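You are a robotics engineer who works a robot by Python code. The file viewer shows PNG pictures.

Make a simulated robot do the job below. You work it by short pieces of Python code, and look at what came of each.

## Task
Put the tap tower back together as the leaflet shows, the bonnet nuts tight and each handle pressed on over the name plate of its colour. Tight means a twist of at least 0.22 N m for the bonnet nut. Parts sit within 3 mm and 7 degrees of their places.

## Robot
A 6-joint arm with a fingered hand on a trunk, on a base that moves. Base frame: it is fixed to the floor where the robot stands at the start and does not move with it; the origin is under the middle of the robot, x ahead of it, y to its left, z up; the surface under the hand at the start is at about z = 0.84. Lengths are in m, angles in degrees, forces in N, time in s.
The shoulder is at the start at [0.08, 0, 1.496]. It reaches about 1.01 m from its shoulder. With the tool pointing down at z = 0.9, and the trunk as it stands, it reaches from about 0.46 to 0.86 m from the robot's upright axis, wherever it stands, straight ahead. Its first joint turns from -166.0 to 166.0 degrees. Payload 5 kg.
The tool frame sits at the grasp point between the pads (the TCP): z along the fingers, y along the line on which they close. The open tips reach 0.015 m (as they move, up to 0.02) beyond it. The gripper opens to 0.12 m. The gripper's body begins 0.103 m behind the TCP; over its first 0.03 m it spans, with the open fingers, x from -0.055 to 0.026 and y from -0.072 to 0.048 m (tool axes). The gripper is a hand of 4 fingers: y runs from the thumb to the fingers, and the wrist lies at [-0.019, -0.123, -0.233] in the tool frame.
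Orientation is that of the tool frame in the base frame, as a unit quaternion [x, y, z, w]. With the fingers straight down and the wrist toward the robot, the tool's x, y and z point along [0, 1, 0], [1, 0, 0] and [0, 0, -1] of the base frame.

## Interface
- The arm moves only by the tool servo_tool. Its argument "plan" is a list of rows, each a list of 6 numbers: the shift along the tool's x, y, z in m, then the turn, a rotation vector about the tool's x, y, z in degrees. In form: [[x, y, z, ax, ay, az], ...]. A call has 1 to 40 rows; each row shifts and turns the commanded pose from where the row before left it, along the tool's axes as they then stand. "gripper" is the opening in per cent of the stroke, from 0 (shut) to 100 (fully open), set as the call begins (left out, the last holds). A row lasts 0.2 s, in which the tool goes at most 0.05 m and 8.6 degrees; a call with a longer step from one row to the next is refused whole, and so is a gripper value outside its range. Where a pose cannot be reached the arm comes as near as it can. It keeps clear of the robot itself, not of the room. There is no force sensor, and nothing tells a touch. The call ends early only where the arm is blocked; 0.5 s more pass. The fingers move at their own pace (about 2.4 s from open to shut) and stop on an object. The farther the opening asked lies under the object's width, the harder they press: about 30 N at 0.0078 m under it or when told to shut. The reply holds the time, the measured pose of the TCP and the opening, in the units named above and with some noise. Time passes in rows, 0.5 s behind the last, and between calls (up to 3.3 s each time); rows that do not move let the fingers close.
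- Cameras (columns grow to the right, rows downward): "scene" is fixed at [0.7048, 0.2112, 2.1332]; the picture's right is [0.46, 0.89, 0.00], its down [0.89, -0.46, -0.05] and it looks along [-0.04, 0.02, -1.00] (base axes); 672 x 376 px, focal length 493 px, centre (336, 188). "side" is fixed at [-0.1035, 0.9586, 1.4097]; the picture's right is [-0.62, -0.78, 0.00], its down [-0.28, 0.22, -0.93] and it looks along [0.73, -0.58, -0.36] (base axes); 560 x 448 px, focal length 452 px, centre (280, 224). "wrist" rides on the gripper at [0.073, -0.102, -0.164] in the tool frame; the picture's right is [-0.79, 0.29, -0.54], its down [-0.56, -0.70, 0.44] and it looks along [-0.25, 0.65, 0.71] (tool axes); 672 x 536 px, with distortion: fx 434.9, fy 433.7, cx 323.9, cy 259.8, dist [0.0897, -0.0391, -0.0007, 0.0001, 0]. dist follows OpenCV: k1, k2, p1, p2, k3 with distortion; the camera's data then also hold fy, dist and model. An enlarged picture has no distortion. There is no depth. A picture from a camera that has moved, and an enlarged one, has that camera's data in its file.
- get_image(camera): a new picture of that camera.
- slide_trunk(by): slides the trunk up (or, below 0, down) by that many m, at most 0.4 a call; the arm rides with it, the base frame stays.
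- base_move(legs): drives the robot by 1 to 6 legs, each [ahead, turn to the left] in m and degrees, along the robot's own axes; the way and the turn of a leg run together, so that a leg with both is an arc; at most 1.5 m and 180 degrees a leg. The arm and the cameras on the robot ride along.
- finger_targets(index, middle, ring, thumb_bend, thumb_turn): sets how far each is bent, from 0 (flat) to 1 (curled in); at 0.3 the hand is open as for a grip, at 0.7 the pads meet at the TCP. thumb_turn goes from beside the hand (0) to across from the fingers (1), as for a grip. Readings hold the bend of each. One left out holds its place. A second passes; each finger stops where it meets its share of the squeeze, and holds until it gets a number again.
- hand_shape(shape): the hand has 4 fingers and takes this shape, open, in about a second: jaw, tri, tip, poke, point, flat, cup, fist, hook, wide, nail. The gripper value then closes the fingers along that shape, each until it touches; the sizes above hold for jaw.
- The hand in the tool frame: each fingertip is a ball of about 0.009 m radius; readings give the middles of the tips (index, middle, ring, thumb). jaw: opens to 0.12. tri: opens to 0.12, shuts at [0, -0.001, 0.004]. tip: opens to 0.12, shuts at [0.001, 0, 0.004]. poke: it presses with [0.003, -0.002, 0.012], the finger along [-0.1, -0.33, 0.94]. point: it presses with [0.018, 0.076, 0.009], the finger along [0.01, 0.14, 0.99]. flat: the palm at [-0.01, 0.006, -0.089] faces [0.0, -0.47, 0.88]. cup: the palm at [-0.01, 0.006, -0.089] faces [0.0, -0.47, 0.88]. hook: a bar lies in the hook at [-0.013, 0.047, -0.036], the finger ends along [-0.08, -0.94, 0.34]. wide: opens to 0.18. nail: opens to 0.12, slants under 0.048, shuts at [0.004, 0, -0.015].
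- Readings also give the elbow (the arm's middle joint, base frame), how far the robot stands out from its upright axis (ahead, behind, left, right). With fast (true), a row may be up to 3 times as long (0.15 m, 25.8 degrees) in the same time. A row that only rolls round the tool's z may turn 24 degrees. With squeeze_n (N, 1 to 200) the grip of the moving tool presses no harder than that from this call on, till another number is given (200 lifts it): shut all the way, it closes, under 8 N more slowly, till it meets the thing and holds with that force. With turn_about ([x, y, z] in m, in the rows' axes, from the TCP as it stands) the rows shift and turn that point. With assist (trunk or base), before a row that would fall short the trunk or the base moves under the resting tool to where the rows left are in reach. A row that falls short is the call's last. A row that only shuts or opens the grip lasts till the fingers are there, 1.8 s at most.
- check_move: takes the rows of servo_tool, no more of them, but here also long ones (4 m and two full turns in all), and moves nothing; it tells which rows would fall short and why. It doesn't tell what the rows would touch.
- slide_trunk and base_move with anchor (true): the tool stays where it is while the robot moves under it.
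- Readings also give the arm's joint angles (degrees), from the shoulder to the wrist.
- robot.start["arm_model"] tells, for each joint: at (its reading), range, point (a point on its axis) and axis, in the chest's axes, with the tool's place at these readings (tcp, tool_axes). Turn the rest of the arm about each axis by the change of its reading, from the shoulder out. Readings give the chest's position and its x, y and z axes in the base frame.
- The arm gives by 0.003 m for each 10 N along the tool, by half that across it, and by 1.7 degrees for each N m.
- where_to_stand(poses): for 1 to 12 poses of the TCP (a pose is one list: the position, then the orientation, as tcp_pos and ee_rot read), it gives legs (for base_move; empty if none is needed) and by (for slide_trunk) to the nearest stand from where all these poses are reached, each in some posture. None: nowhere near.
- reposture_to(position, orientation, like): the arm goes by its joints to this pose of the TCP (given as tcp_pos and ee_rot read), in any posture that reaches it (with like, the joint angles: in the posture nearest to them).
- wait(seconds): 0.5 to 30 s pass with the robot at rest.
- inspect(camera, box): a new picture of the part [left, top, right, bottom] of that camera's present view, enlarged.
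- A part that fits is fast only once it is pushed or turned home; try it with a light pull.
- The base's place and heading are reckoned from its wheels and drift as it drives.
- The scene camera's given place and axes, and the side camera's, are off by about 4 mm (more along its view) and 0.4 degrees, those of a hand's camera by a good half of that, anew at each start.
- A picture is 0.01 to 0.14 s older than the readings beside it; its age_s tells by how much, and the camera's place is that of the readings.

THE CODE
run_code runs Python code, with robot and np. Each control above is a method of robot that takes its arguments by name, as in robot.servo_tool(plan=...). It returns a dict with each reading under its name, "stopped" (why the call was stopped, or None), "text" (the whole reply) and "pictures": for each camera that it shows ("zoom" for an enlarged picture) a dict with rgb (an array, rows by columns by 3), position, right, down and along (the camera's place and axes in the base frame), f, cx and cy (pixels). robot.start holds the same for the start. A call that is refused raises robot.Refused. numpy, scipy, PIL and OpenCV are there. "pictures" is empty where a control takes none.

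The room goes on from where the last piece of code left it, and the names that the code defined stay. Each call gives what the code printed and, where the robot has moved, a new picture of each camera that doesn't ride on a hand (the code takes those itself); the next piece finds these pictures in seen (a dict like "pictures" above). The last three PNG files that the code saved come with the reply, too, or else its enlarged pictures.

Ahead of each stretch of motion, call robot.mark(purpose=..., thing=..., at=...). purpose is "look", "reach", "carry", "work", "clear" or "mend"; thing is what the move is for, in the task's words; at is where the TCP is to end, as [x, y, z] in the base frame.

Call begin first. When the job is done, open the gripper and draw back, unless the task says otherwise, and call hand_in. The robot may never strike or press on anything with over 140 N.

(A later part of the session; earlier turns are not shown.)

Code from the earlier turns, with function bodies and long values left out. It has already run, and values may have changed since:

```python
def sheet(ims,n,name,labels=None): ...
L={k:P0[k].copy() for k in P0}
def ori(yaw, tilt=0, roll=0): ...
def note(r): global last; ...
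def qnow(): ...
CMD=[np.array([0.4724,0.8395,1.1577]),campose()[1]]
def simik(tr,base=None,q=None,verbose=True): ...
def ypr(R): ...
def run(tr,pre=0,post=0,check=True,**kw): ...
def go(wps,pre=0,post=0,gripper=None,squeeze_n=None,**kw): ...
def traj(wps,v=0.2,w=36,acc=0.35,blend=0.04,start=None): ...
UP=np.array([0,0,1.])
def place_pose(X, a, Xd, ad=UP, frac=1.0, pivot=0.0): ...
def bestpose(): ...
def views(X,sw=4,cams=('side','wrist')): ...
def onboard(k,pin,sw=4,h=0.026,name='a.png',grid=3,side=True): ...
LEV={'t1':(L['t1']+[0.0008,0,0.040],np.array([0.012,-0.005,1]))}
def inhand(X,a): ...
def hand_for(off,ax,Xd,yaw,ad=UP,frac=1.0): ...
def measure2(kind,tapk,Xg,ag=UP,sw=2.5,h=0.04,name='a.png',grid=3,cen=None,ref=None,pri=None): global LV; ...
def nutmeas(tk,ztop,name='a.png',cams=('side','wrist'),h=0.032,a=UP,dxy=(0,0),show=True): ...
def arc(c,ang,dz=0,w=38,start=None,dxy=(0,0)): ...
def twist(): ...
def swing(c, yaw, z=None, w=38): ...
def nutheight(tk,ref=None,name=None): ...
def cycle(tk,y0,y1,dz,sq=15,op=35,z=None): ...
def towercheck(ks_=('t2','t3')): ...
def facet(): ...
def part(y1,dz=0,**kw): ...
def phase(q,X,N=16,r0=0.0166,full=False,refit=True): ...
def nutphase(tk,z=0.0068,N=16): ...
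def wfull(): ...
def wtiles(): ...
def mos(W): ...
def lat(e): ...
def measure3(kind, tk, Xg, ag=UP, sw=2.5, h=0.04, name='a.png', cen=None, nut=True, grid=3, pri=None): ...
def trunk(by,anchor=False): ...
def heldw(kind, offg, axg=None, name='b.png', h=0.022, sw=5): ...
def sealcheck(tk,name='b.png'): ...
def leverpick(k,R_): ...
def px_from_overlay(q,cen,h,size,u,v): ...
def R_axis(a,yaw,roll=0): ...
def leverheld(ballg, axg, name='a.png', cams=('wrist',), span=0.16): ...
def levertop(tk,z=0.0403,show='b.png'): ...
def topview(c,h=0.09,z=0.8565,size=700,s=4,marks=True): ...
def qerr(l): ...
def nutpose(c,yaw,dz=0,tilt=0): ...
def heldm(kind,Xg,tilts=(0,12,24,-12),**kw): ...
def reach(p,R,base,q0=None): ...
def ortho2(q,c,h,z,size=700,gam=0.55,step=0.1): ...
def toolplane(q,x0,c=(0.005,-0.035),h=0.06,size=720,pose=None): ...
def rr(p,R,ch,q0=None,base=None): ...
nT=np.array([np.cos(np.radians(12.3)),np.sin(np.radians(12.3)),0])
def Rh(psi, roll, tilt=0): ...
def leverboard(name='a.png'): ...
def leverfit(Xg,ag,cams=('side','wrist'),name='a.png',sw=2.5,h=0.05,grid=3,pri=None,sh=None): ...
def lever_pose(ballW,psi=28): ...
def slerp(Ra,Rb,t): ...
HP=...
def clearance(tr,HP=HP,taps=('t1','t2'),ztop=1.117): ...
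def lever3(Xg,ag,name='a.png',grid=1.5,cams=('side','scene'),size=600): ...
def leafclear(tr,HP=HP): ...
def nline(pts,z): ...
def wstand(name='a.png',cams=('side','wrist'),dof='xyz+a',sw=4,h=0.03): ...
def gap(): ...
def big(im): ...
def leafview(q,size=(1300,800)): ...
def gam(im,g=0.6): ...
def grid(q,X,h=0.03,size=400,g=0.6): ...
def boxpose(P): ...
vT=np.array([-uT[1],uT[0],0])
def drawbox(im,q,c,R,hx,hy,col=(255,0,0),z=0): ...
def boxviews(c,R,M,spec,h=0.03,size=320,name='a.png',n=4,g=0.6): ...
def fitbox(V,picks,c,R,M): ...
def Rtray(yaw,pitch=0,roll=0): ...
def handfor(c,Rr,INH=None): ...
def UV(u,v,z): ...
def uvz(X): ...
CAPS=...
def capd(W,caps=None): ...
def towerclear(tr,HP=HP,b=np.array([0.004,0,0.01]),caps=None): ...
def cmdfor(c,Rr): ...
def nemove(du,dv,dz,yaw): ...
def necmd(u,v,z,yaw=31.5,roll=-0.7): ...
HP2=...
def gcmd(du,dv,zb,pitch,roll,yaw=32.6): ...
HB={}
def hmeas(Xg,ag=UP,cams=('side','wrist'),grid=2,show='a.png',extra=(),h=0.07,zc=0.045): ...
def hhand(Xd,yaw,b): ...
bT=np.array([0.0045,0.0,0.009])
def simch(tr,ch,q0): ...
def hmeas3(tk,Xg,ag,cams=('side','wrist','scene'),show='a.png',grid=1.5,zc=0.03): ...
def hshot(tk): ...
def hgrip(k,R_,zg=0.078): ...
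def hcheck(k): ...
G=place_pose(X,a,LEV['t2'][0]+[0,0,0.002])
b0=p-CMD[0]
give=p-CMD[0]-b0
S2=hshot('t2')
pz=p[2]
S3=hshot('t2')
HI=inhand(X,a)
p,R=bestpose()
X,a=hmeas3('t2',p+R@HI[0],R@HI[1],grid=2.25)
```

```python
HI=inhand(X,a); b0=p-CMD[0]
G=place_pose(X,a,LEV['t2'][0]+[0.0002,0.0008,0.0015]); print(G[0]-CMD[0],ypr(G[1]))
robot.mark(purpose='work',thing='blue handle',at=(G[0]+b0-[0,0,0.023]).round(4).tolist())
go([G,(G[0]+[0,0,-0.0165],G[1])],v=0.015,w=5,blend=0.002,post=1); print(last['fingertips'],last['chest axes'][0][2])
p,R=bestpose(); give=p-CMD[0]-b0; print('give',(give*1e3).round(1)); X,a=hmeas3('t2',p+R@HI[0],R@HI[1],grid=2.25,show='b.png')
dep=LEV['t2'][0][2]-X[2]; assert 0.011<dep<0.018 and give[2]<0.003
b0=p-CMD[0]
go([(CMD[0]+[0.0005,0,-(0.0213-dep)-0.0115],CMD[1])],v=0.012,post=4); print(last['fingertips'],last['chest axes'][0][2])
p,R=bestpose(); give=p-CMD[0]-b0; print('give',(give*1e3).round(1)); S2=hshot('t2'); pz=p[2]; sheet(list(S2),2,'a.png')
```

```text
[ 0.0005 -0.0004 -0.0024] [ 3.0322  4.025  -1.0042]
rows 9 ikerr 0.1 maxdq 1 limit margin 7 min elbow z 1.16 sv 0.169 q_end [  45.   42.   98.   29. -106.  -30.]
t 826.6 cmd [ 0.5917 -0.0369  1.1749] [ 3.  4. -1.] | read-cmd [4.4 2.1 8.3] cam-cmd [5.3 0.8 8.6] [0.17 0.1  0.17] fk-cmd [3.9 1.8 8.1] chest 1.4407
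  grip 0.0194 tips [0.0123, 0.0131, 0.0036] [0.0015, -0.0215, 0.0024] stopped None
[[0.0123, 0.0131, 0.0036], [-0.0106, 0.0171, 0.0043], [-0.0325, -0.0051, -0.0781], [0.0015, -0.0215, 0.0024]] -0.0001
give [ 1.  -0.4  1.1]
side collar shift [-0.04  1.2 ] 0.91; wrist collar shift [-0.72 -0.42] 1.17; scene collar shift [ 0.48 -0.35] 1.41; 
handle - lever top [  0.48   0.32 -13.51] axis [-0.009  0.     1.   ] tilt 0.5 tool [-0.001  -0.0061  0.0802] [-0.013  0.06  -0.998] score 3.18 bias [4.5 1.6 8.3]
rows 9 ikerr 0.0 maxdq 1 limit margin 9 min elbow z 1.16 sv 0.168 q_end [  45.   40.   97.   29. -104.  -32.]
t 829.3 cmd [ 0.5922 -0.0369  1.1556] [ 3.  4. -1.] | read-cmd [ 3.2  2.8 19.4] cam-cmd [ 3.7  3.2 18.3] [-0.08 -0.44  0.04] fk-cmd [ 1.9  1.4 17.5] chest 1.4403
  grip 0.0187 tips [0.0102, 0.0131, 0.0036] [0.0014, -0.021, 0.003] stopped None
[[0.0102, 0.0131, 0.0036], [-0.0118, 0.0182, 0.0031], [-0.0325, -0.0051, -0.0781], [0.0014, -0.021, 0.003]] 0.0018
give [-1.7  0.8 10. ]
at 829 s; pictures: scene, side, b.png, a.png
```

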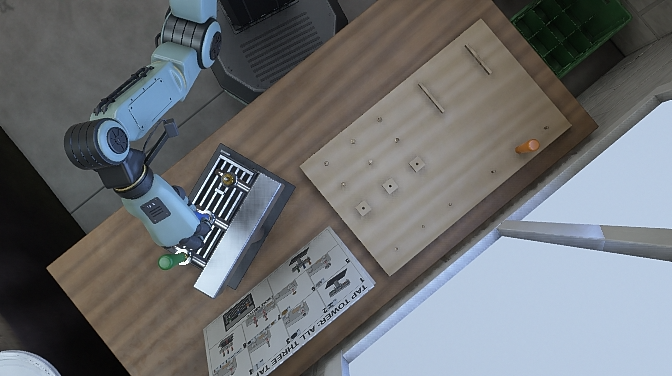

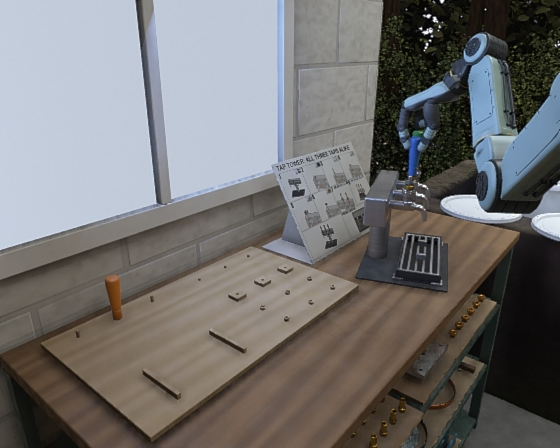

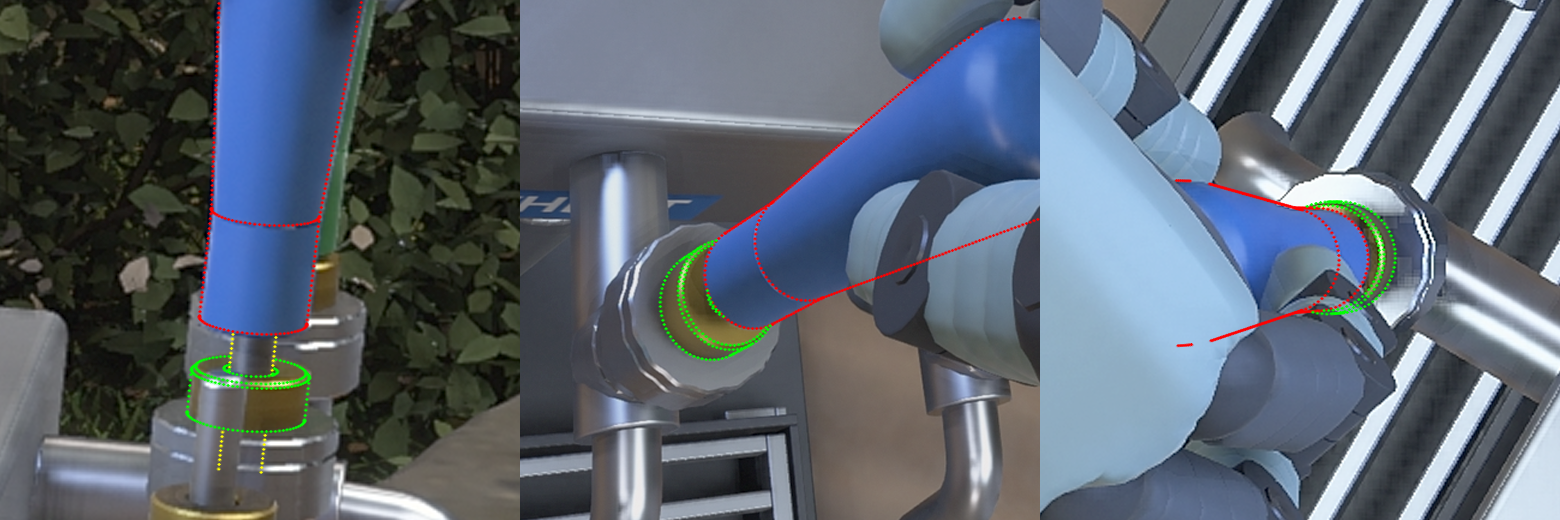

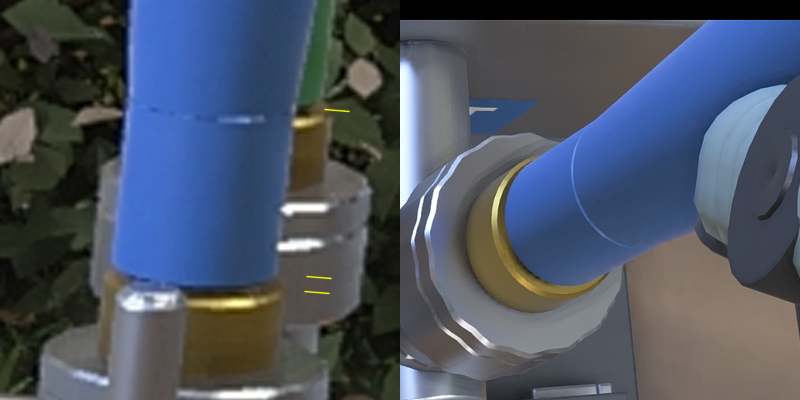

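```python
go([(CMD[0]+[-0.0005,0,give[2]+0.0034],CMD[1])],v=0.015,post=2); print(last['fingertips'],last['chest axes'][0][2])
p,R=bestpose(); print('give',((p-CMD[0]-b0)*1e3).round(1),'tcp rose',(p[2]-pz)*1e3); S3=hshot('t2')
sheet([S2[0],S3[0],S2[1],S3[1]],4,'a.png')
```

```text
rows 5 ikerr 0.0 maxdq 1 limit margin 10 min elbow z 1.16 sv 0.167 q_end [  44.   42.   97.   29. -105.  -31.]
t 831.2 cmd [ 0.5917 -0.0369  1.169 ] [ 3.  4. -1.] | read-cmd [3.9 1.3 7.5] cam-cmd [5.4 1.4 7.2] [0.14 0.12 0.08] fk-cmd [4.3 2.6 6.7] chest 1.4406
  grip 0.0181 tips [0.0121, 0.0136, 0.0041] [0.0016, -0.0216, 0.003] stopped None
[[0.0121, 0.0136, 0.0041], [-0.0132, 0.018, 0.0042], [-0.0325, -0.0051, -0.0781], [0.0016, -0.0216, 0.003]] -0.0001
give [ 0.   0.2 -1.2] tcp rose 2.1878715111658398
at 831 s; pictures: scene, side, a.png
```

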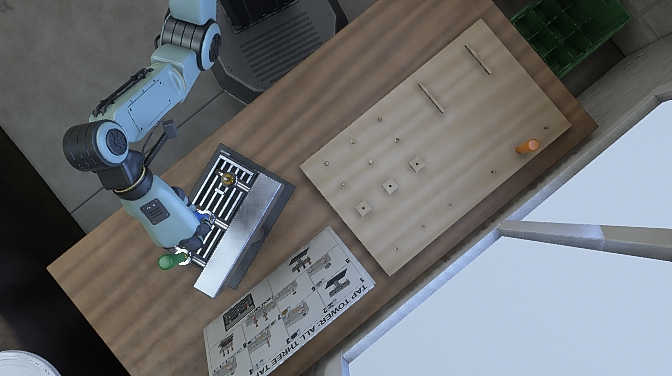

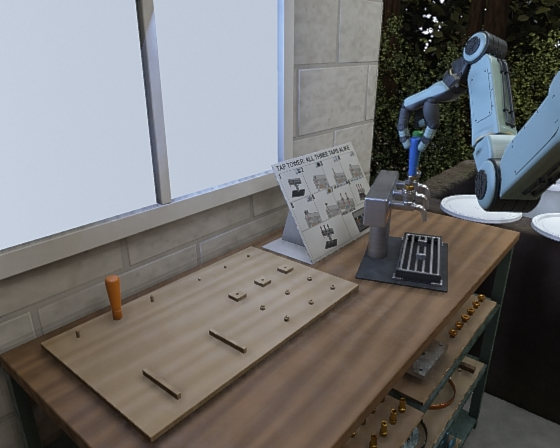

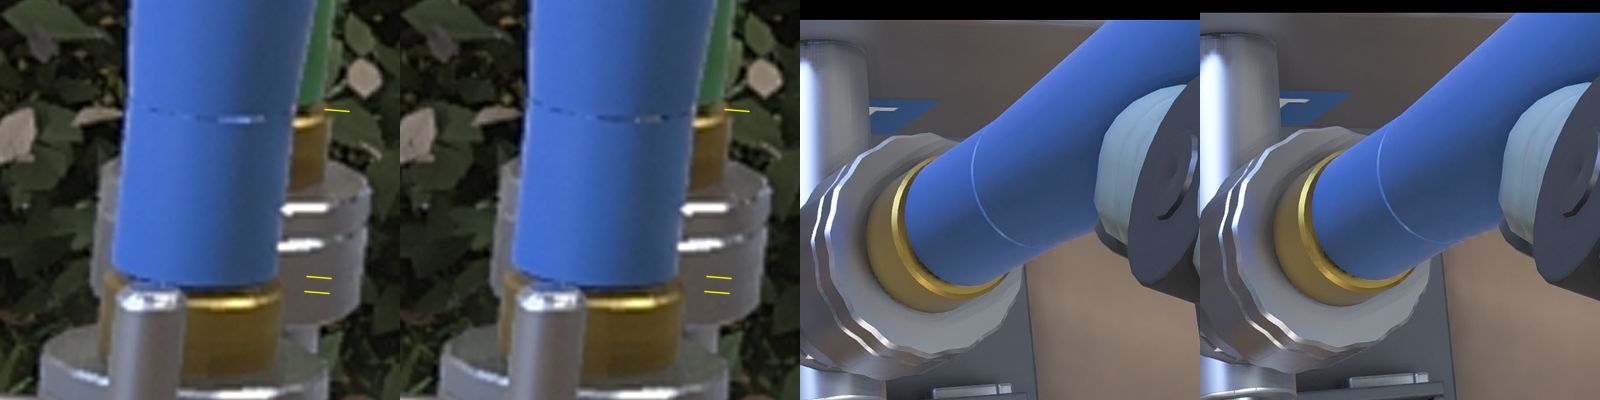

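```python
go([(CMD[0]+[0,0,0.002],CMD[1])],v=0.012,post=1); print(last['fingertips'],last['chest axes'][0][2])
p,R=bestpose(); print('give',((p-CMD[0]-b0)*1e3).round(1),'tcp rose',(p[2]-pz)*1e3); S3=hshot('t2')
sheet([S2[0],S3[0],S2[1],S3[1]],4,'a.png')
```

```text
rows 1 ikerr 0.0 maxdq 1 limit margin 9 min elbow z 1.16 sv 0.169 q_end [  45.   42.   97.   29. -106.  -31.]
t 831.8 cmd [ 0.5917 -0.0369  1.171 ] [ 3.  4. -1.] | read-cmd [4.  1.1 5.8] cam-cmd [5.6 1.3 4.4] [0.25 0.26 0.08] fk-cmd [4.6 1.9 5.4] chest 1.4405
  grip 0.0169 tips [0.0113, 0.0132, 0.0039] [0.0003, -0.0213, 0.0031] stopped None
[[0.0113, 0.0132, 0.0039], [-0.0114, 0.018, 0.004], [-0.0325, -0.0051, -0.0781], [0.0003, -0.0213, 0.0031]] -0.0004
give [ 0.2 -0.1 -3.1] tcp rose 2.31859640587051
at 832 s; pictures: scene, side, a.png
```

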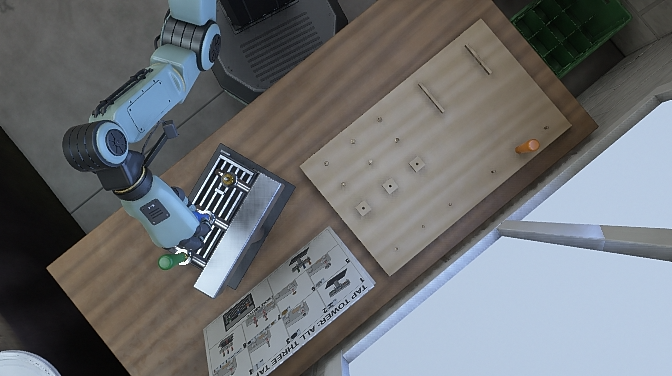

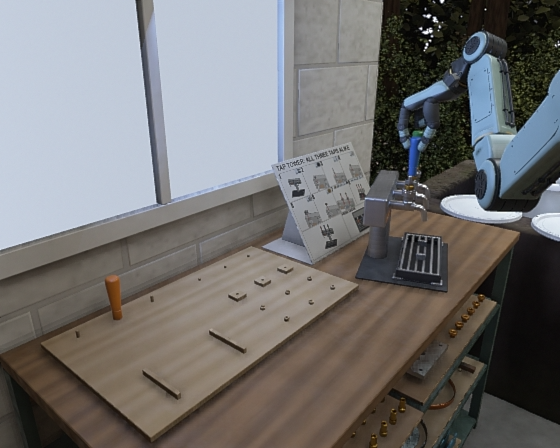

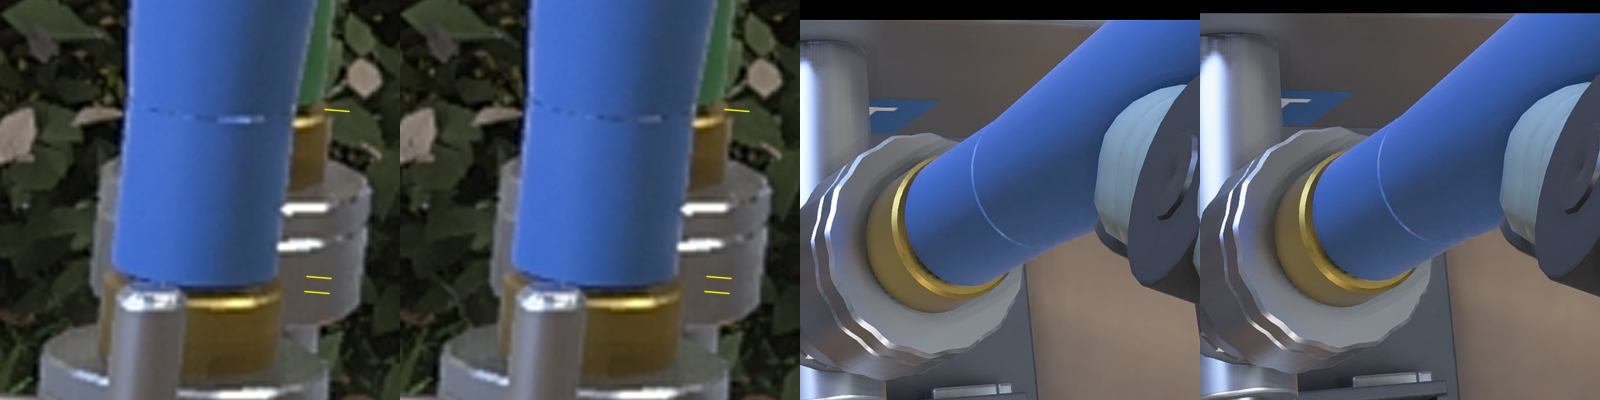

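```python
CAPS.append((UV(0,0.045,1.10),UV(0,0.045,1.182),0.0146))
PINH=np.array([0,0.002,0.004]); bH=np.array([0.0035,0.0012,0.0085])
RH_=ori(26,9,0); Pg=hgrip('hO',RH_)-bH
wps=[(CMD[0]+[0,0,0.046],ori(3,6,-0.5)),(np.array([0.68,0.18,1.21]),ori(12,9,0)),(Pg+[-0.035,-0.05,0.12],RH_),(Pg+[-0.002,0,0.05],RH_,0.12),(Pg,RH_,0.06)]
tr=traj(wps,v=0.22,w=30,blend=[0.012,0.12,0.05,0.02,0]); em,mx,mg,_=simik(tr); print(towerclear(tr,HP2)); print([round(float((0.991-((p_+bH+HP@R_.T)@nT)).min())*1e3) for p_,R_ in tr]); assert mg>3
robot.mark(purpose='clear',thing='blue handle',at=(wps[0][0]+bT).round(4).tolist())
run([],post=1,gripper=40,squeeze_n=22); assert last['grip_width']>0.038
robot.mark(purpose='reach',thing='orange handle',at=(Pg+bH).round(4).tolist())
run(tr,post=1)
e=hcheck('hO'); print(last['fingertips'])
Xs=LEV['t2'][0]-[0,0,0.0213]; X2,a2=hmeas(Xs,cams=('side','scene'),show='b.png',grid=1.5)
```

```text
rows 28 ikerr 0.1 maxdq 7 limit margin 6 min elbow z 1.12 sv 0.073 q_end [-26.  47.  41.  -1. -42.   1.]
[2, 22, 37, 52, 82, 110, 133, 143, 150, 165, 188, 205, 226, 252, 282, 315, 350, 387, 419, 439, 455, 467, 479, 483, 483, 482, 482, 481]
[356, 356, 341, 317, 292, 269, 247, 227, 209, 192, 177, 163, 148, 134, 119, 105, 90, 75, 61, 50, 39, 28, 17, 13, 12, 11, 11, 10]
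t 834.3 cmd [ 0.5917 -0.0369  1.171 ] [ 3.  4. -1.] | read-cmd [5.  1.2 8.2] cam-cmd [4.1 1.3 9. ] [0.2  0.05 0.11] fk-cmd [4.3 1.1 9.2] chest 1.4406
  grip 0.0491 tips [0.0113, 0.0332, 0.005] [0.0007, -0.0337, 0.0028] stopped None
rows 28 ikerr 0.0 maxdq 7 limit margin 6 min elbow z 1.12 sv 0.073 q_end [-26.  47.  41.  -1. -42.   1.]
t 840.6 cmd [0.7829 0.7087 0.9305] [26.  9. -0.] | read-cmd [2.7 2.  8.6] cam-cmd [3.1 2.4 8.3] [0.21 0.15 0.31] fk-cmd [1.3 3.2 8.7] chest 1.4406
  grip 0.0491 tips [0.0113, 0.0332, 0.005] [0.0007, -0.0337, 0.0028] stopped None
handle - pinch (tool) [-1.8  0.5  0.1] bias [2.2 2.6 8.5]
wrist fit [ 0.3 -1.4 -0.2] 0.75
[[0.0113, 0.0332, 0.005], [-0.011, 0.0332, 0.004], [-0.0327, -0.008, -0.0657], [0.0007, -0.0337, 0.0028]]
handle [ 0.5955 -0.0377  1.0938] d [ 0.3  0.1 -1.2] axis [0.004 0.018 1.   ] tilt 1.1 tool [-0.5872 -0.471  -0.233 ] [ 0.019  0.166 -0.986] score 1.58
at 841 s; pictures: scene, side, a.png, b.png
```

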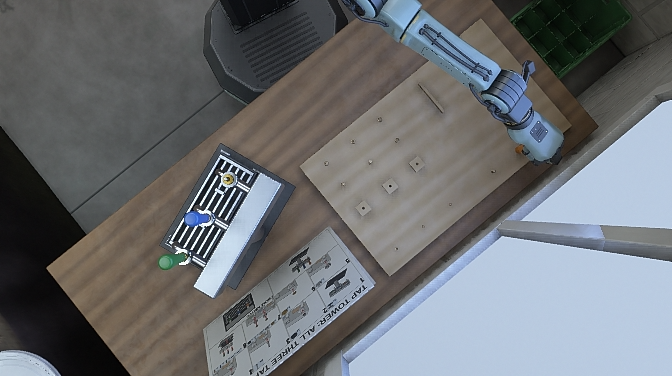

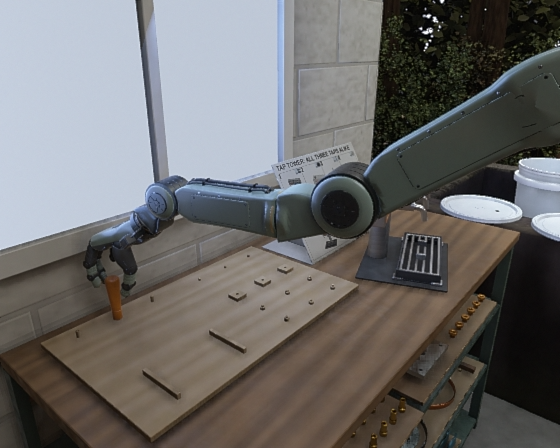

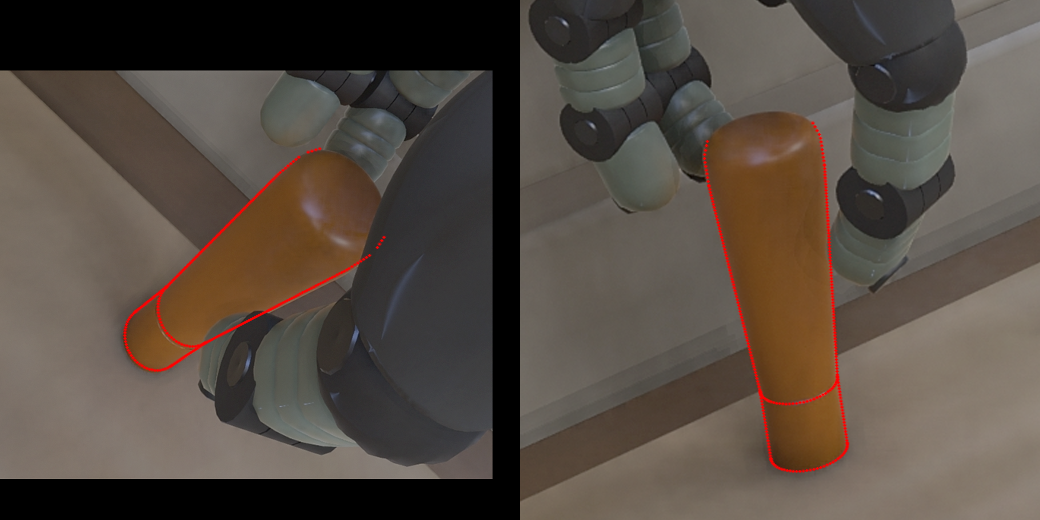

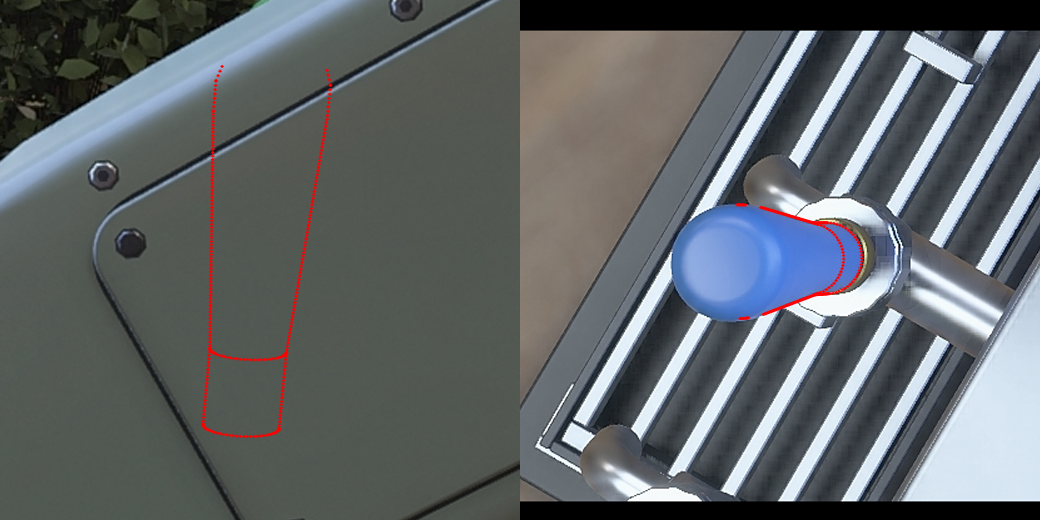

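```python
run([],post=2,gripper=0,squeeze_n=22); print(last['fingertips'],last['grip_width']); assert 0.018<last['grip_width']<0.032
X,a=hmeas(HB['hO'][0],show='b.png'); HI=inhand(X,a)
robot.mark(purpose='carry',thing='orange handle',at=(L['t1']+[0,0,0.125]).round(4).tolist())
go([(CMD[0]+[0,0,0.04],CMD[1]),(CMD[0]+[-0.03,-0.03,0.06],CMD[1])],v=0.07,blend=0.012,post=1); print(last['fingertips'],last['grip_width'])
p,R=bestpose(); X,a=hmeas(p+R@HI[0],R@HI[1],grid=3)
HI=inhand(X,a); ax=HI[1]*0.4+0.6*np.array([0,0.09,-0.995]); HI=(HI[0]+[0,0.001,0],ax/np.linalg.norm(ax))
C0=CMD[0].copy()
for ch in (1.52,1.545):
    CMD[0]=C0+[0,0,ch-last['chest position'][2]]
    hv=hhand(LEV['t1'][0]+[0,0,0.008],-3,bT)
    wps=[hhand(np.array([0.68,0.35,1.125]),12,bT),hhand(np.array([0.572,0.085,1.142]),-2,bT),hv]
    tr=traj(wps,v=0.2,w=30,acc=0.3,blend=[0.12,0.02,0]); simch(tr,ch,qnow()); print(towerclear(tr,HP2)); print([round(capd(np.array([p_+bT+R_@HI[0]]))*1e3-10) for p_,R_ in tr])
CMD[0]=C0
```

```text
t 842.7 cmd [0.7829 0.7087 0.9305] [26.  9. -0.] | read-cmd [2.8 2.1 8.7] cam-cmd [3.3 2.4 8.4] [0.23 0.18 0.33] fk-cmd [1.7 3.9 9.6] chest 1.4406
  grip 0.0225 tips [0.0103, 0.0186, 0.0055] [0.0007, -0.0214, 0.0037] stopped None
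[[0.0103, 0.0186, 0.0055], [-0.0105, 0.0208, 0.0047], [-0.033, -0.0087, -0.0695], [0.0007, -0.0214, 0.0037]] 0.0225
handle [0.7887 0.7117 0.8582] d [-0.1  0.6  0.8] axis [-0.023 -0.003  1.   ] tilt 1.3 tool [-0.0018 -0.0097  0.0807] [ 0.013  0.134 -0.991] score 1.57
rows 7 ikerr 0.0 maxdq 5 limit margin 41 min elbow z 1.15 sv 0.078 q_end [-25.  39.  67.   0. -60.  -1.]
t 844.6 cmd [0.7529 0.6787 0.9905] [26.  9. -0.] | read-cmd [ 2.9  2.  10. ] cam-cmd [3.  2.3 8.9] [0.24 0.13 0.32] fk-cmd [3.  2.  9.4] chest 1.4406
  grip 0.0206 tips [0.0109, 0.0151, 0.0042] [0.0007, -0.0214, 0.0037] stopped None
[[0.0109, 0.0151, 0.0042], [-0.0111, 0.0189, 0.0035], [-0.0328, -0.0046, -0.0782], [0.0007, -0.0214, 0.0037]] 0.0206
handle [0.7599 0.683  0.9201] d [0.7 2.1 1.4] axis [-0.045 -0.039  0.998] tilt 3.4 tool [-0.0002 -0.0079  0.0795] [-0.01   0.099 -0.995] score 1.74
rows 21 ikerr 0.1 maxdq 6 limit margin 8 min elbow z 1.17 sv 0.136 q_end [  42.   25.  117.   25. -105.  -23.]
[453, 437, 413, 383, 354, 327, 302, 281, 262, 245, 223, 200, 182, 167, 159, 145, 118, 89, 71, 58, 53]
[540, 522, 493, 458, 420, 383, 346, 310, 275, 239, 204, 169, 136, 104, 78, 63, 63, 46, 18, 2, -3]
rows 21 ikerr 0.1 maxdq 6 limit margin 12 min elbow z 1.18 sv 0.136 q_end [  42.   23.  116.   25. -102.  -25.]
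[458, 442, 418, 388, 359, 331, 306, 284, 264, 246, 222, 199, 181, 166, 158, 144, 116, 88, 70, 58, 53]
[540, 523, 493, 456, 419, 382, 345, 309, 273, 237, 201, 167, 133, 102, 77, 63, 63, 46, 17, 1, -3]
at 845 s; pictures: scene, side, b.png, a.png
```

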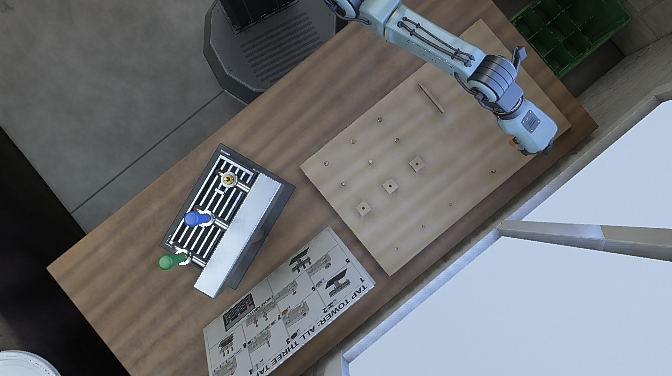

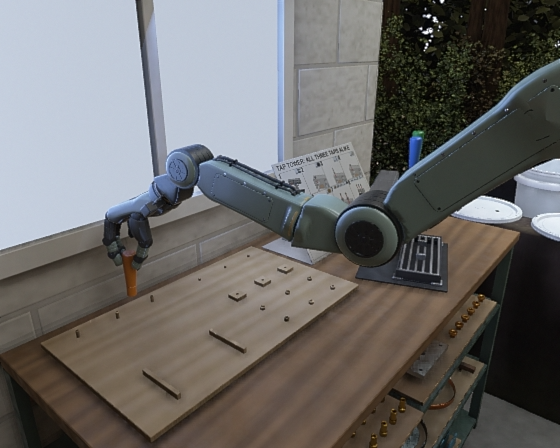

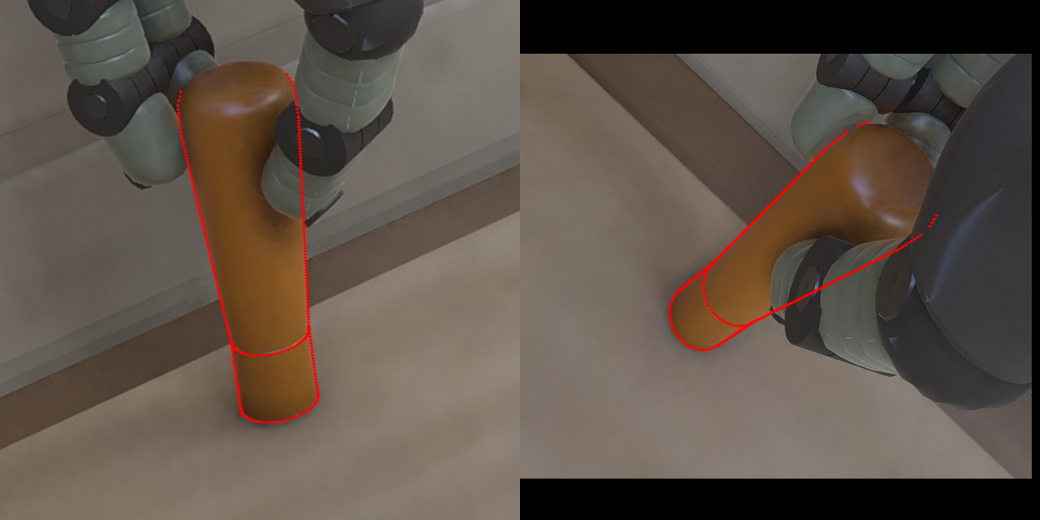

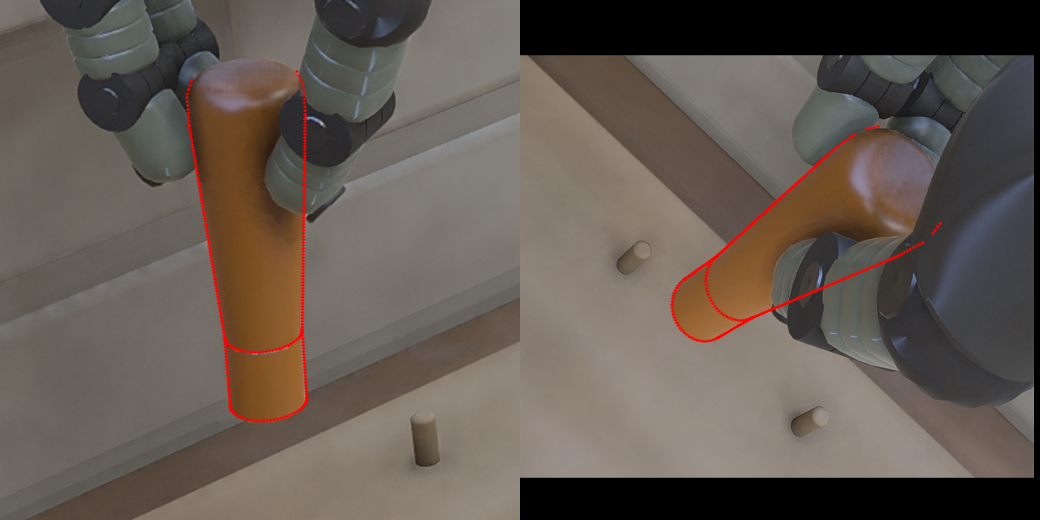

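```python
trunk(0.10); assert last['grip_width']>0.015
bT=np.array([0.0045,0.001,0.008]); HI=(HI[0]+[0,0.0005,0],np.array([0,0.075,-0.9972]))
hv=hhand(LEV['t1'][0]+[0,0,0.008],-3,bT)
wps=[hhand(np.array([0.68,0.35,1.125]),12,bT),hhand(np.array([0.572,0.085,1.142]),-2,bT),hv]
tr=traj(wps,v=0.2,w=30,acc=0.3,blend=[0.12,0.02,0]); em,mx,mg,_=simik(tr); assert mg>4
run(tr,post=1); print(last['fingertips']); assert last['grip_width']>0.015
p,R=bestpose(); X,a=hmeas(p+R@HI[0],R@HI[1],cams=('side','wrist'),grid=3,show=None); X,a=hmeas3('t1',X,a)
```

```text
t 846.4 cmd [0.7529 0.6787 1.0893] [26.  9. -0.] | read-cmd [ 3.   2.9 10.3] cam-cmd [2.4 2.7 9.3] [0.21 0.14 0.3 ] fk-cmd [ 1.9  2.8 10. ] chest 1.5394
  grip 0.0206 tips [0.0109, 0.0151, 0.0042] [0.0007, -0.0214, 0.0037] stopped None
rows 21 ikerr 0.1 maxdq 6 limit margin 10 min elbow z 1.18 sv 0.136 q_end [  41.   24.  115.   25. -104.  -24.]
rows 21 ikerr 0.1 maxdq 6 limit margin 10 min elbow z 1.18 sv 0.136 q_end [  41.   24.  115.   25. -104.  -24.]
t 850.9 cmd [0.5407 0.0418 1.1961] [-3.   4.3 -0. ] | read-cmd [ 3.4 -0.  10.4] cam-cmd [ 3.3  0.2 10. ] [ 0.05 -0.11  0.29] fk-cmd [ 2.5 -0.  10.4] chest 1.54
  grip 0.0206 tips [0.0109, 0.0151, 0.0042] [0.0007, -0.0214, 0.0037] stopped None
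[[0.0109, 0.0151, 0.0042], [-0.0117, 0.0186, 0.0042], [-0.0328, -0.0046, -0.0782], [0.0007, -0.0214, 0.0037]]
handle [0.5434 0.0404 1.124 ] d [-0.  -1.5 -2.6] axis [-0.009  0.002  1.   ] tilt 0.5 tool [-0.0016 -0.0066  0.0821] [ 0.003  0.067 -0.998] score 2.48
side collar shift [0.13 0.2 ] 1.18; wrist collar shift [-0.08 -0.66] 1.25; scene collar shift [ 0.65 -0.03] 1.17; 
handle - lever top [-1.85 -2.42  7.53] axis [ 0.007 -0.008  1.   ] tilt 0.6 tool [-0.0018 -0.0071  0.0822] [-0.006  0.083 -0.997] score 3.14 bias [ 3.   0.  10.3]
at 851 s; pictures: scene, side, a.png
```

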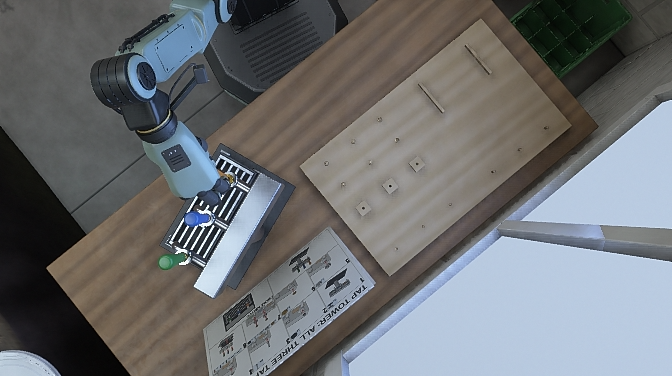

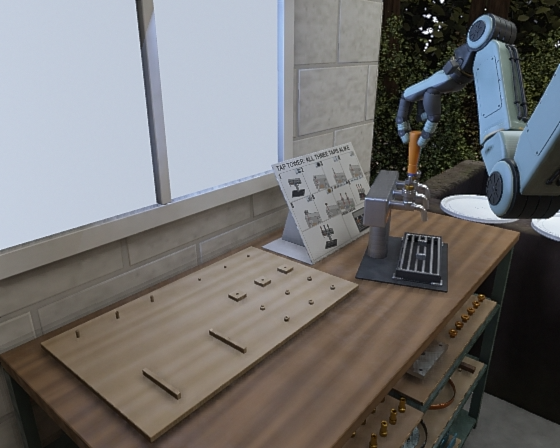

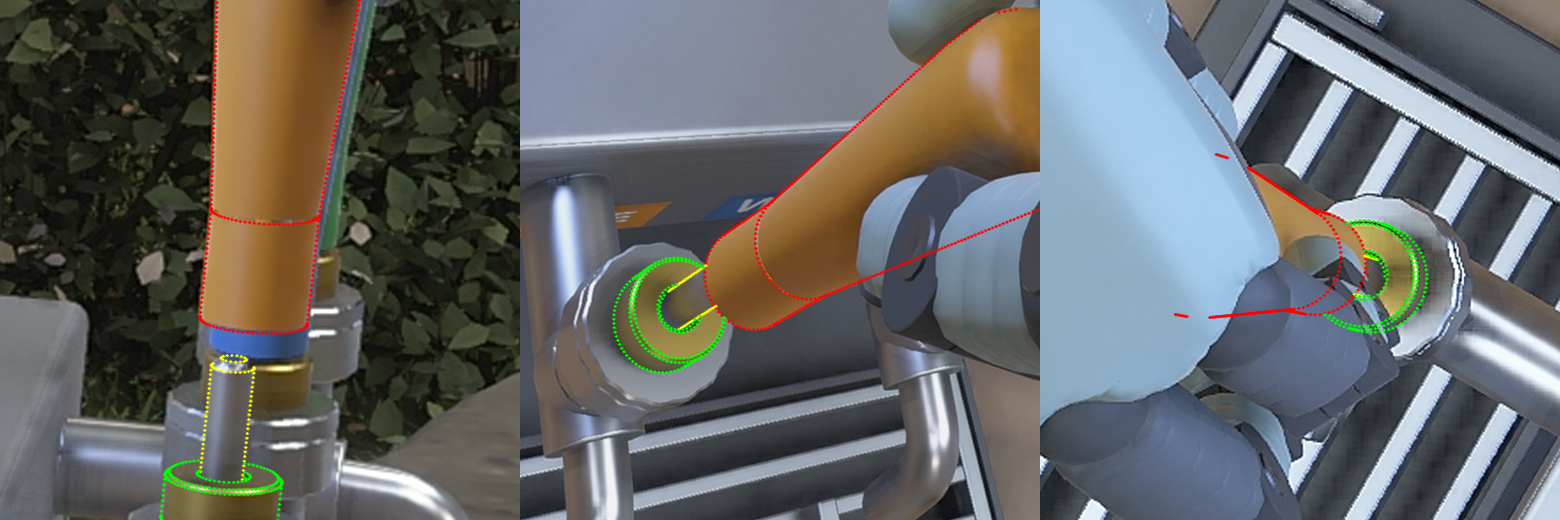

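```python
HI=inhand(X,a); b0=p-CMD[0]
G=place_pose(X,a,LEV['t1'][0]+[0,0,0.0025],frac=0.5); print(G[0]-CMD[0],ypr(G[1]))
go([G],v=0.012,w=5,post=1)
p,R=bestpose(); X,a=hmeas3('t1',p+R@HI[0],R@HI[1],grid=2.25,show='b.png'); e=X-LEV['t1'][0]
assert np.linalg.norm(e[:2])<0.002 and e[2]>0
HI=inhand(X,a); b0=p-CMD[0]; cor=np.r_[-0.6*e[:2],0]
robot.mark(purpose='work',thing='orange handle',at=(p-[0,0,0.024]).round(4).tolist())
go([(CMD[0]+cor+[0,0,-0.002],CMD[1]),(CMD[0]+cor+[0,0,-e[2]-0.015],CMD[1])],v=0.015,blend=0.001,post=1); print(last['fingertips'],last['chest axes'][0][2])
p,R=bestpose(); give=p-CMD[0]-b0; print('give',(give*1e3).round(1)); X,a=hmeas3('t1',p+R@HI[0],R@HI[1],grid=2.25)
```

```text
[ 0.0016  0.0027 -0.005 ] [-2.9824  4.4999 -0.2289]
rows 3 ikerr 0.0 maxdq 2 limit margin 12 min elbow z 1.18 sv 0.178 q_end [  41.   23.  116.   24. -103.  -24.]
t 851.9 cmd [0.5423 0.0446 1.1911] [-3.   4.5 -0.2] | read-cmd [ 3.4  0.9 10.8] cam-cmd [ 4.1  2.1 10.5] [0.26 0.12 0.29] fk-cmd [ 3.4  1.5 11.5] chest 1.54
  grip 0.0206 tips [0.0109, 0.0151, 0.0042] [0.0007, -0.0214, 0.0037] stopped None
side collar shift [0.25 0.21] 1.15; wrist collar shift [-0.53 -0.45] 1.3; scene collar shift [ 0.6  -0.04] 0.98; 
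handle - lever top [0.57 1.36 4.08] axis [ 0.01  -0.009  1.   ] tilt 0.8 tool [-0.0021 -0.0068  0.0814] [-0.008  0.088 -0.996] score 3.11 bias [ 3.6  1.5 11. ]
rows 7 ikerr 0.0 maxdq 2 limit margin 13 min elbow z 1.18 sv 0.176 q_end [  41.   22.  114.   24. -100.  -25.]
t 853.6 cmd [0.5419 0.0437 1.172 ] [-3.   4.5 -0.2] | read-cmd [2.7 1.4 9.4] cam-cmd [4.2 1.9 9.2] [0.27 0.08 0.13] fk-cmd [ 3.5  1.4 10.1] chest 1.54
  grip 0.0204 tips [0.0109, 0.0151, 0.0042] [0.0007, -0.0214, 0.0037] stopped None
[[0.0109, 0.0151, 0.0042], [-0.0117, 0.0186, 0.0042], [-0.0328, -0.0046, -0.0782], [0.0007, -0.0214, 0.0037]] 0.0
give [-0.2  0.  -1.4]
side collar shift [0.16 0.22] 1.16; wrist collar shift [-1.01 -0.35] 1.27; scene collar shift [-0.26 -0.35] 0.85; 
handle - lever top [ -0.14   0.56 -16.14] axis [ 0.012 -0.011  1.   ] tilt 0.9 tool [-0.0021 -0.0069  0.0812] [-0.01   0.088 -0.996] score 2.95 bias [3.4 1.5 9.6]
at 854 s; pictures: scene, side, b.png, a.png
```

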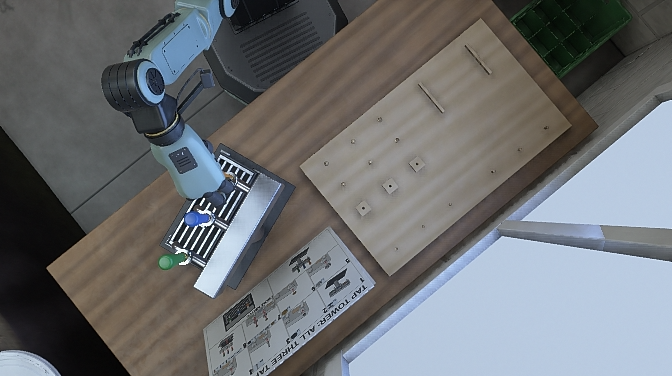

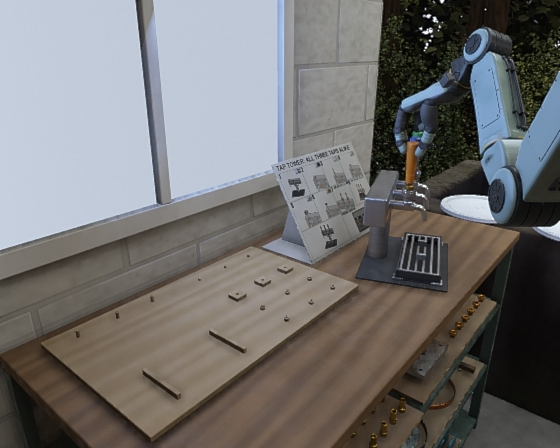

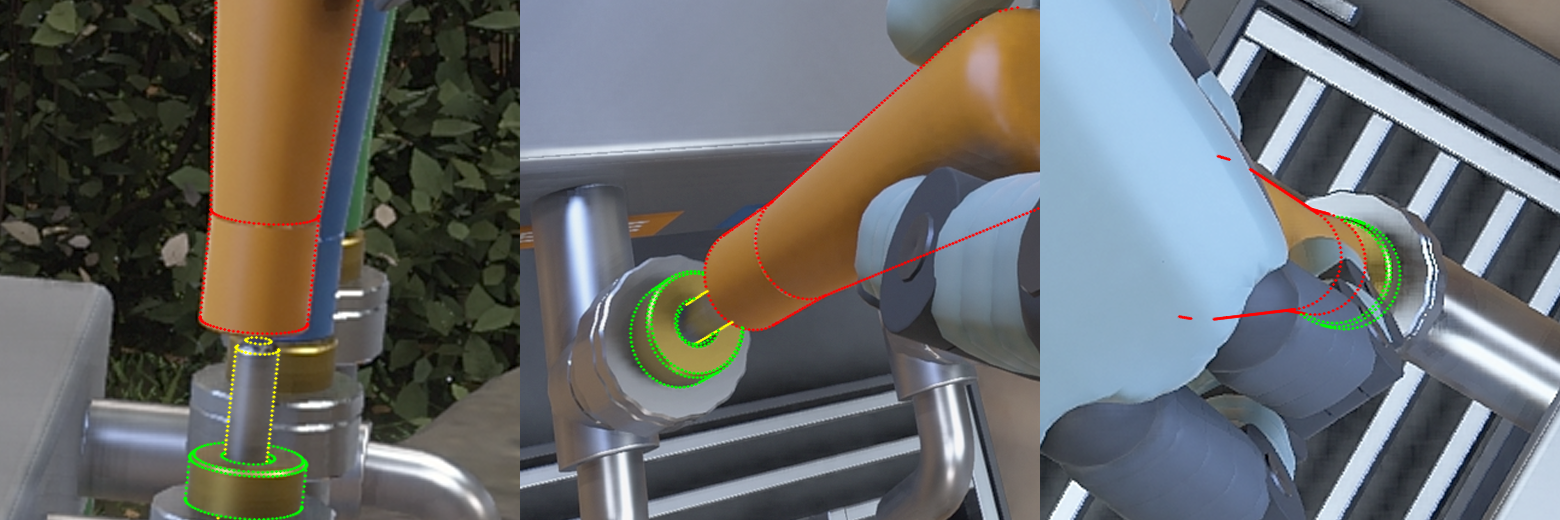

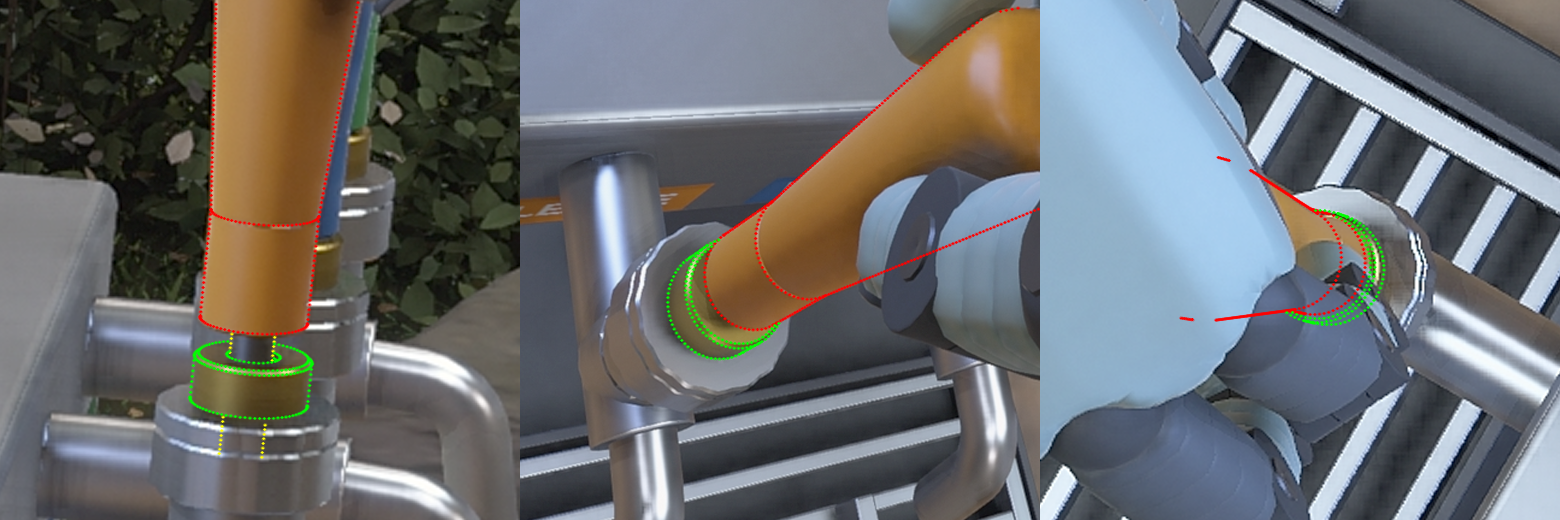

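```python
dep=LEV['t1'][0][2]-X[2]; b0=p-CMD[0]
go([(CMD[0]+[0.0003,0,-(0.0213-dep)-0.0115],CMD[1])],v=0.012,gripper=0,squeeze_n=30,post=4); print(last['fingertips'],last['chest axes'][0][2])
p,R=bestpose(); give=p-CMD[0]-b0; print('give',(give*1e3).round(1)); S2=hshot('t1'); pz=p[2]; assert give[2]>0.006
go([(CMD[0]+[-0.0003,0,give[2]+0.004],CMD[1])],v=0.015,post=2); print(last['fingertips'],last['chest axes'][0][2])
p,R=bestpose(); print('give',((p-CMD[0]-b0)*1e3).round(1),'tcp rose',(p[2]-pz)*1e3); S3=hshot('t1')
sheet([S2[0],S3[0],S2[1],S3[1]],4,'a.png')
```

```text
rows 8 ikerr 0.0 maxdq 2 limit margin 15 min elbow z 1.17 sv 0.174 q_end [ 41.  20. 113.  24. -98. -26.]
t 856.1 cmd [0.5422 0.0437 1.1553] [-3.   4.5 -0.2] | read-cmd [ 1.7  2.8 18.4] cam-cmd [ 2.6  1.5 18.7] [-0.1  -0.26  0.32] fk-cmd [ 1.3  2.2 17.4] chest 1.5389
  grip 0.0201 tips [0.0122, 0.0151, 0.0039] [0.0002, -0.0194, 0.0017] stopped None
[[0.0122, 0.0151, 0.0039], [-0.0132, 0.0189, 0.0038], [-0.0328, -0.0046, -0.0782], [0.0002, -0.0194, 0.0017]] 0.0023
give [-1.6  0.6  8.4]
rows 5 ikerr 0.0 maxdq 2 limit margin 16 min elbow z 1.17 sv 0.175 q_end [ 41.  22. 114.  24. -99. -26.]
t 857.6 cmd [0.5419 0.0437 1.1678] [-3.   4.5 -0.2] | read-cmd [2.5 3.1 8.2] cam-cmd [2.4 1.8 6.8] [0.25 0.39 0.32] fk-cmd [2.4 2.1 7.9] chest 1.5391
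  grip 0.0193 tips [0.012, 0.014, 0.0047] [-0.0006, -0.0201, 0.003] stopped None
[[0.012, 0.014, 0.0047], [-0.0132, 0.0189, 0.0038], [-0.0328, -0.0046, -0.0782], [-0.0006, -0.0201, 0.003]] -0.0002
give [-1.   0.8 -1.9] tcp rose 2.059383709406948
at 858 s; pictures: scene, side, a.png
```

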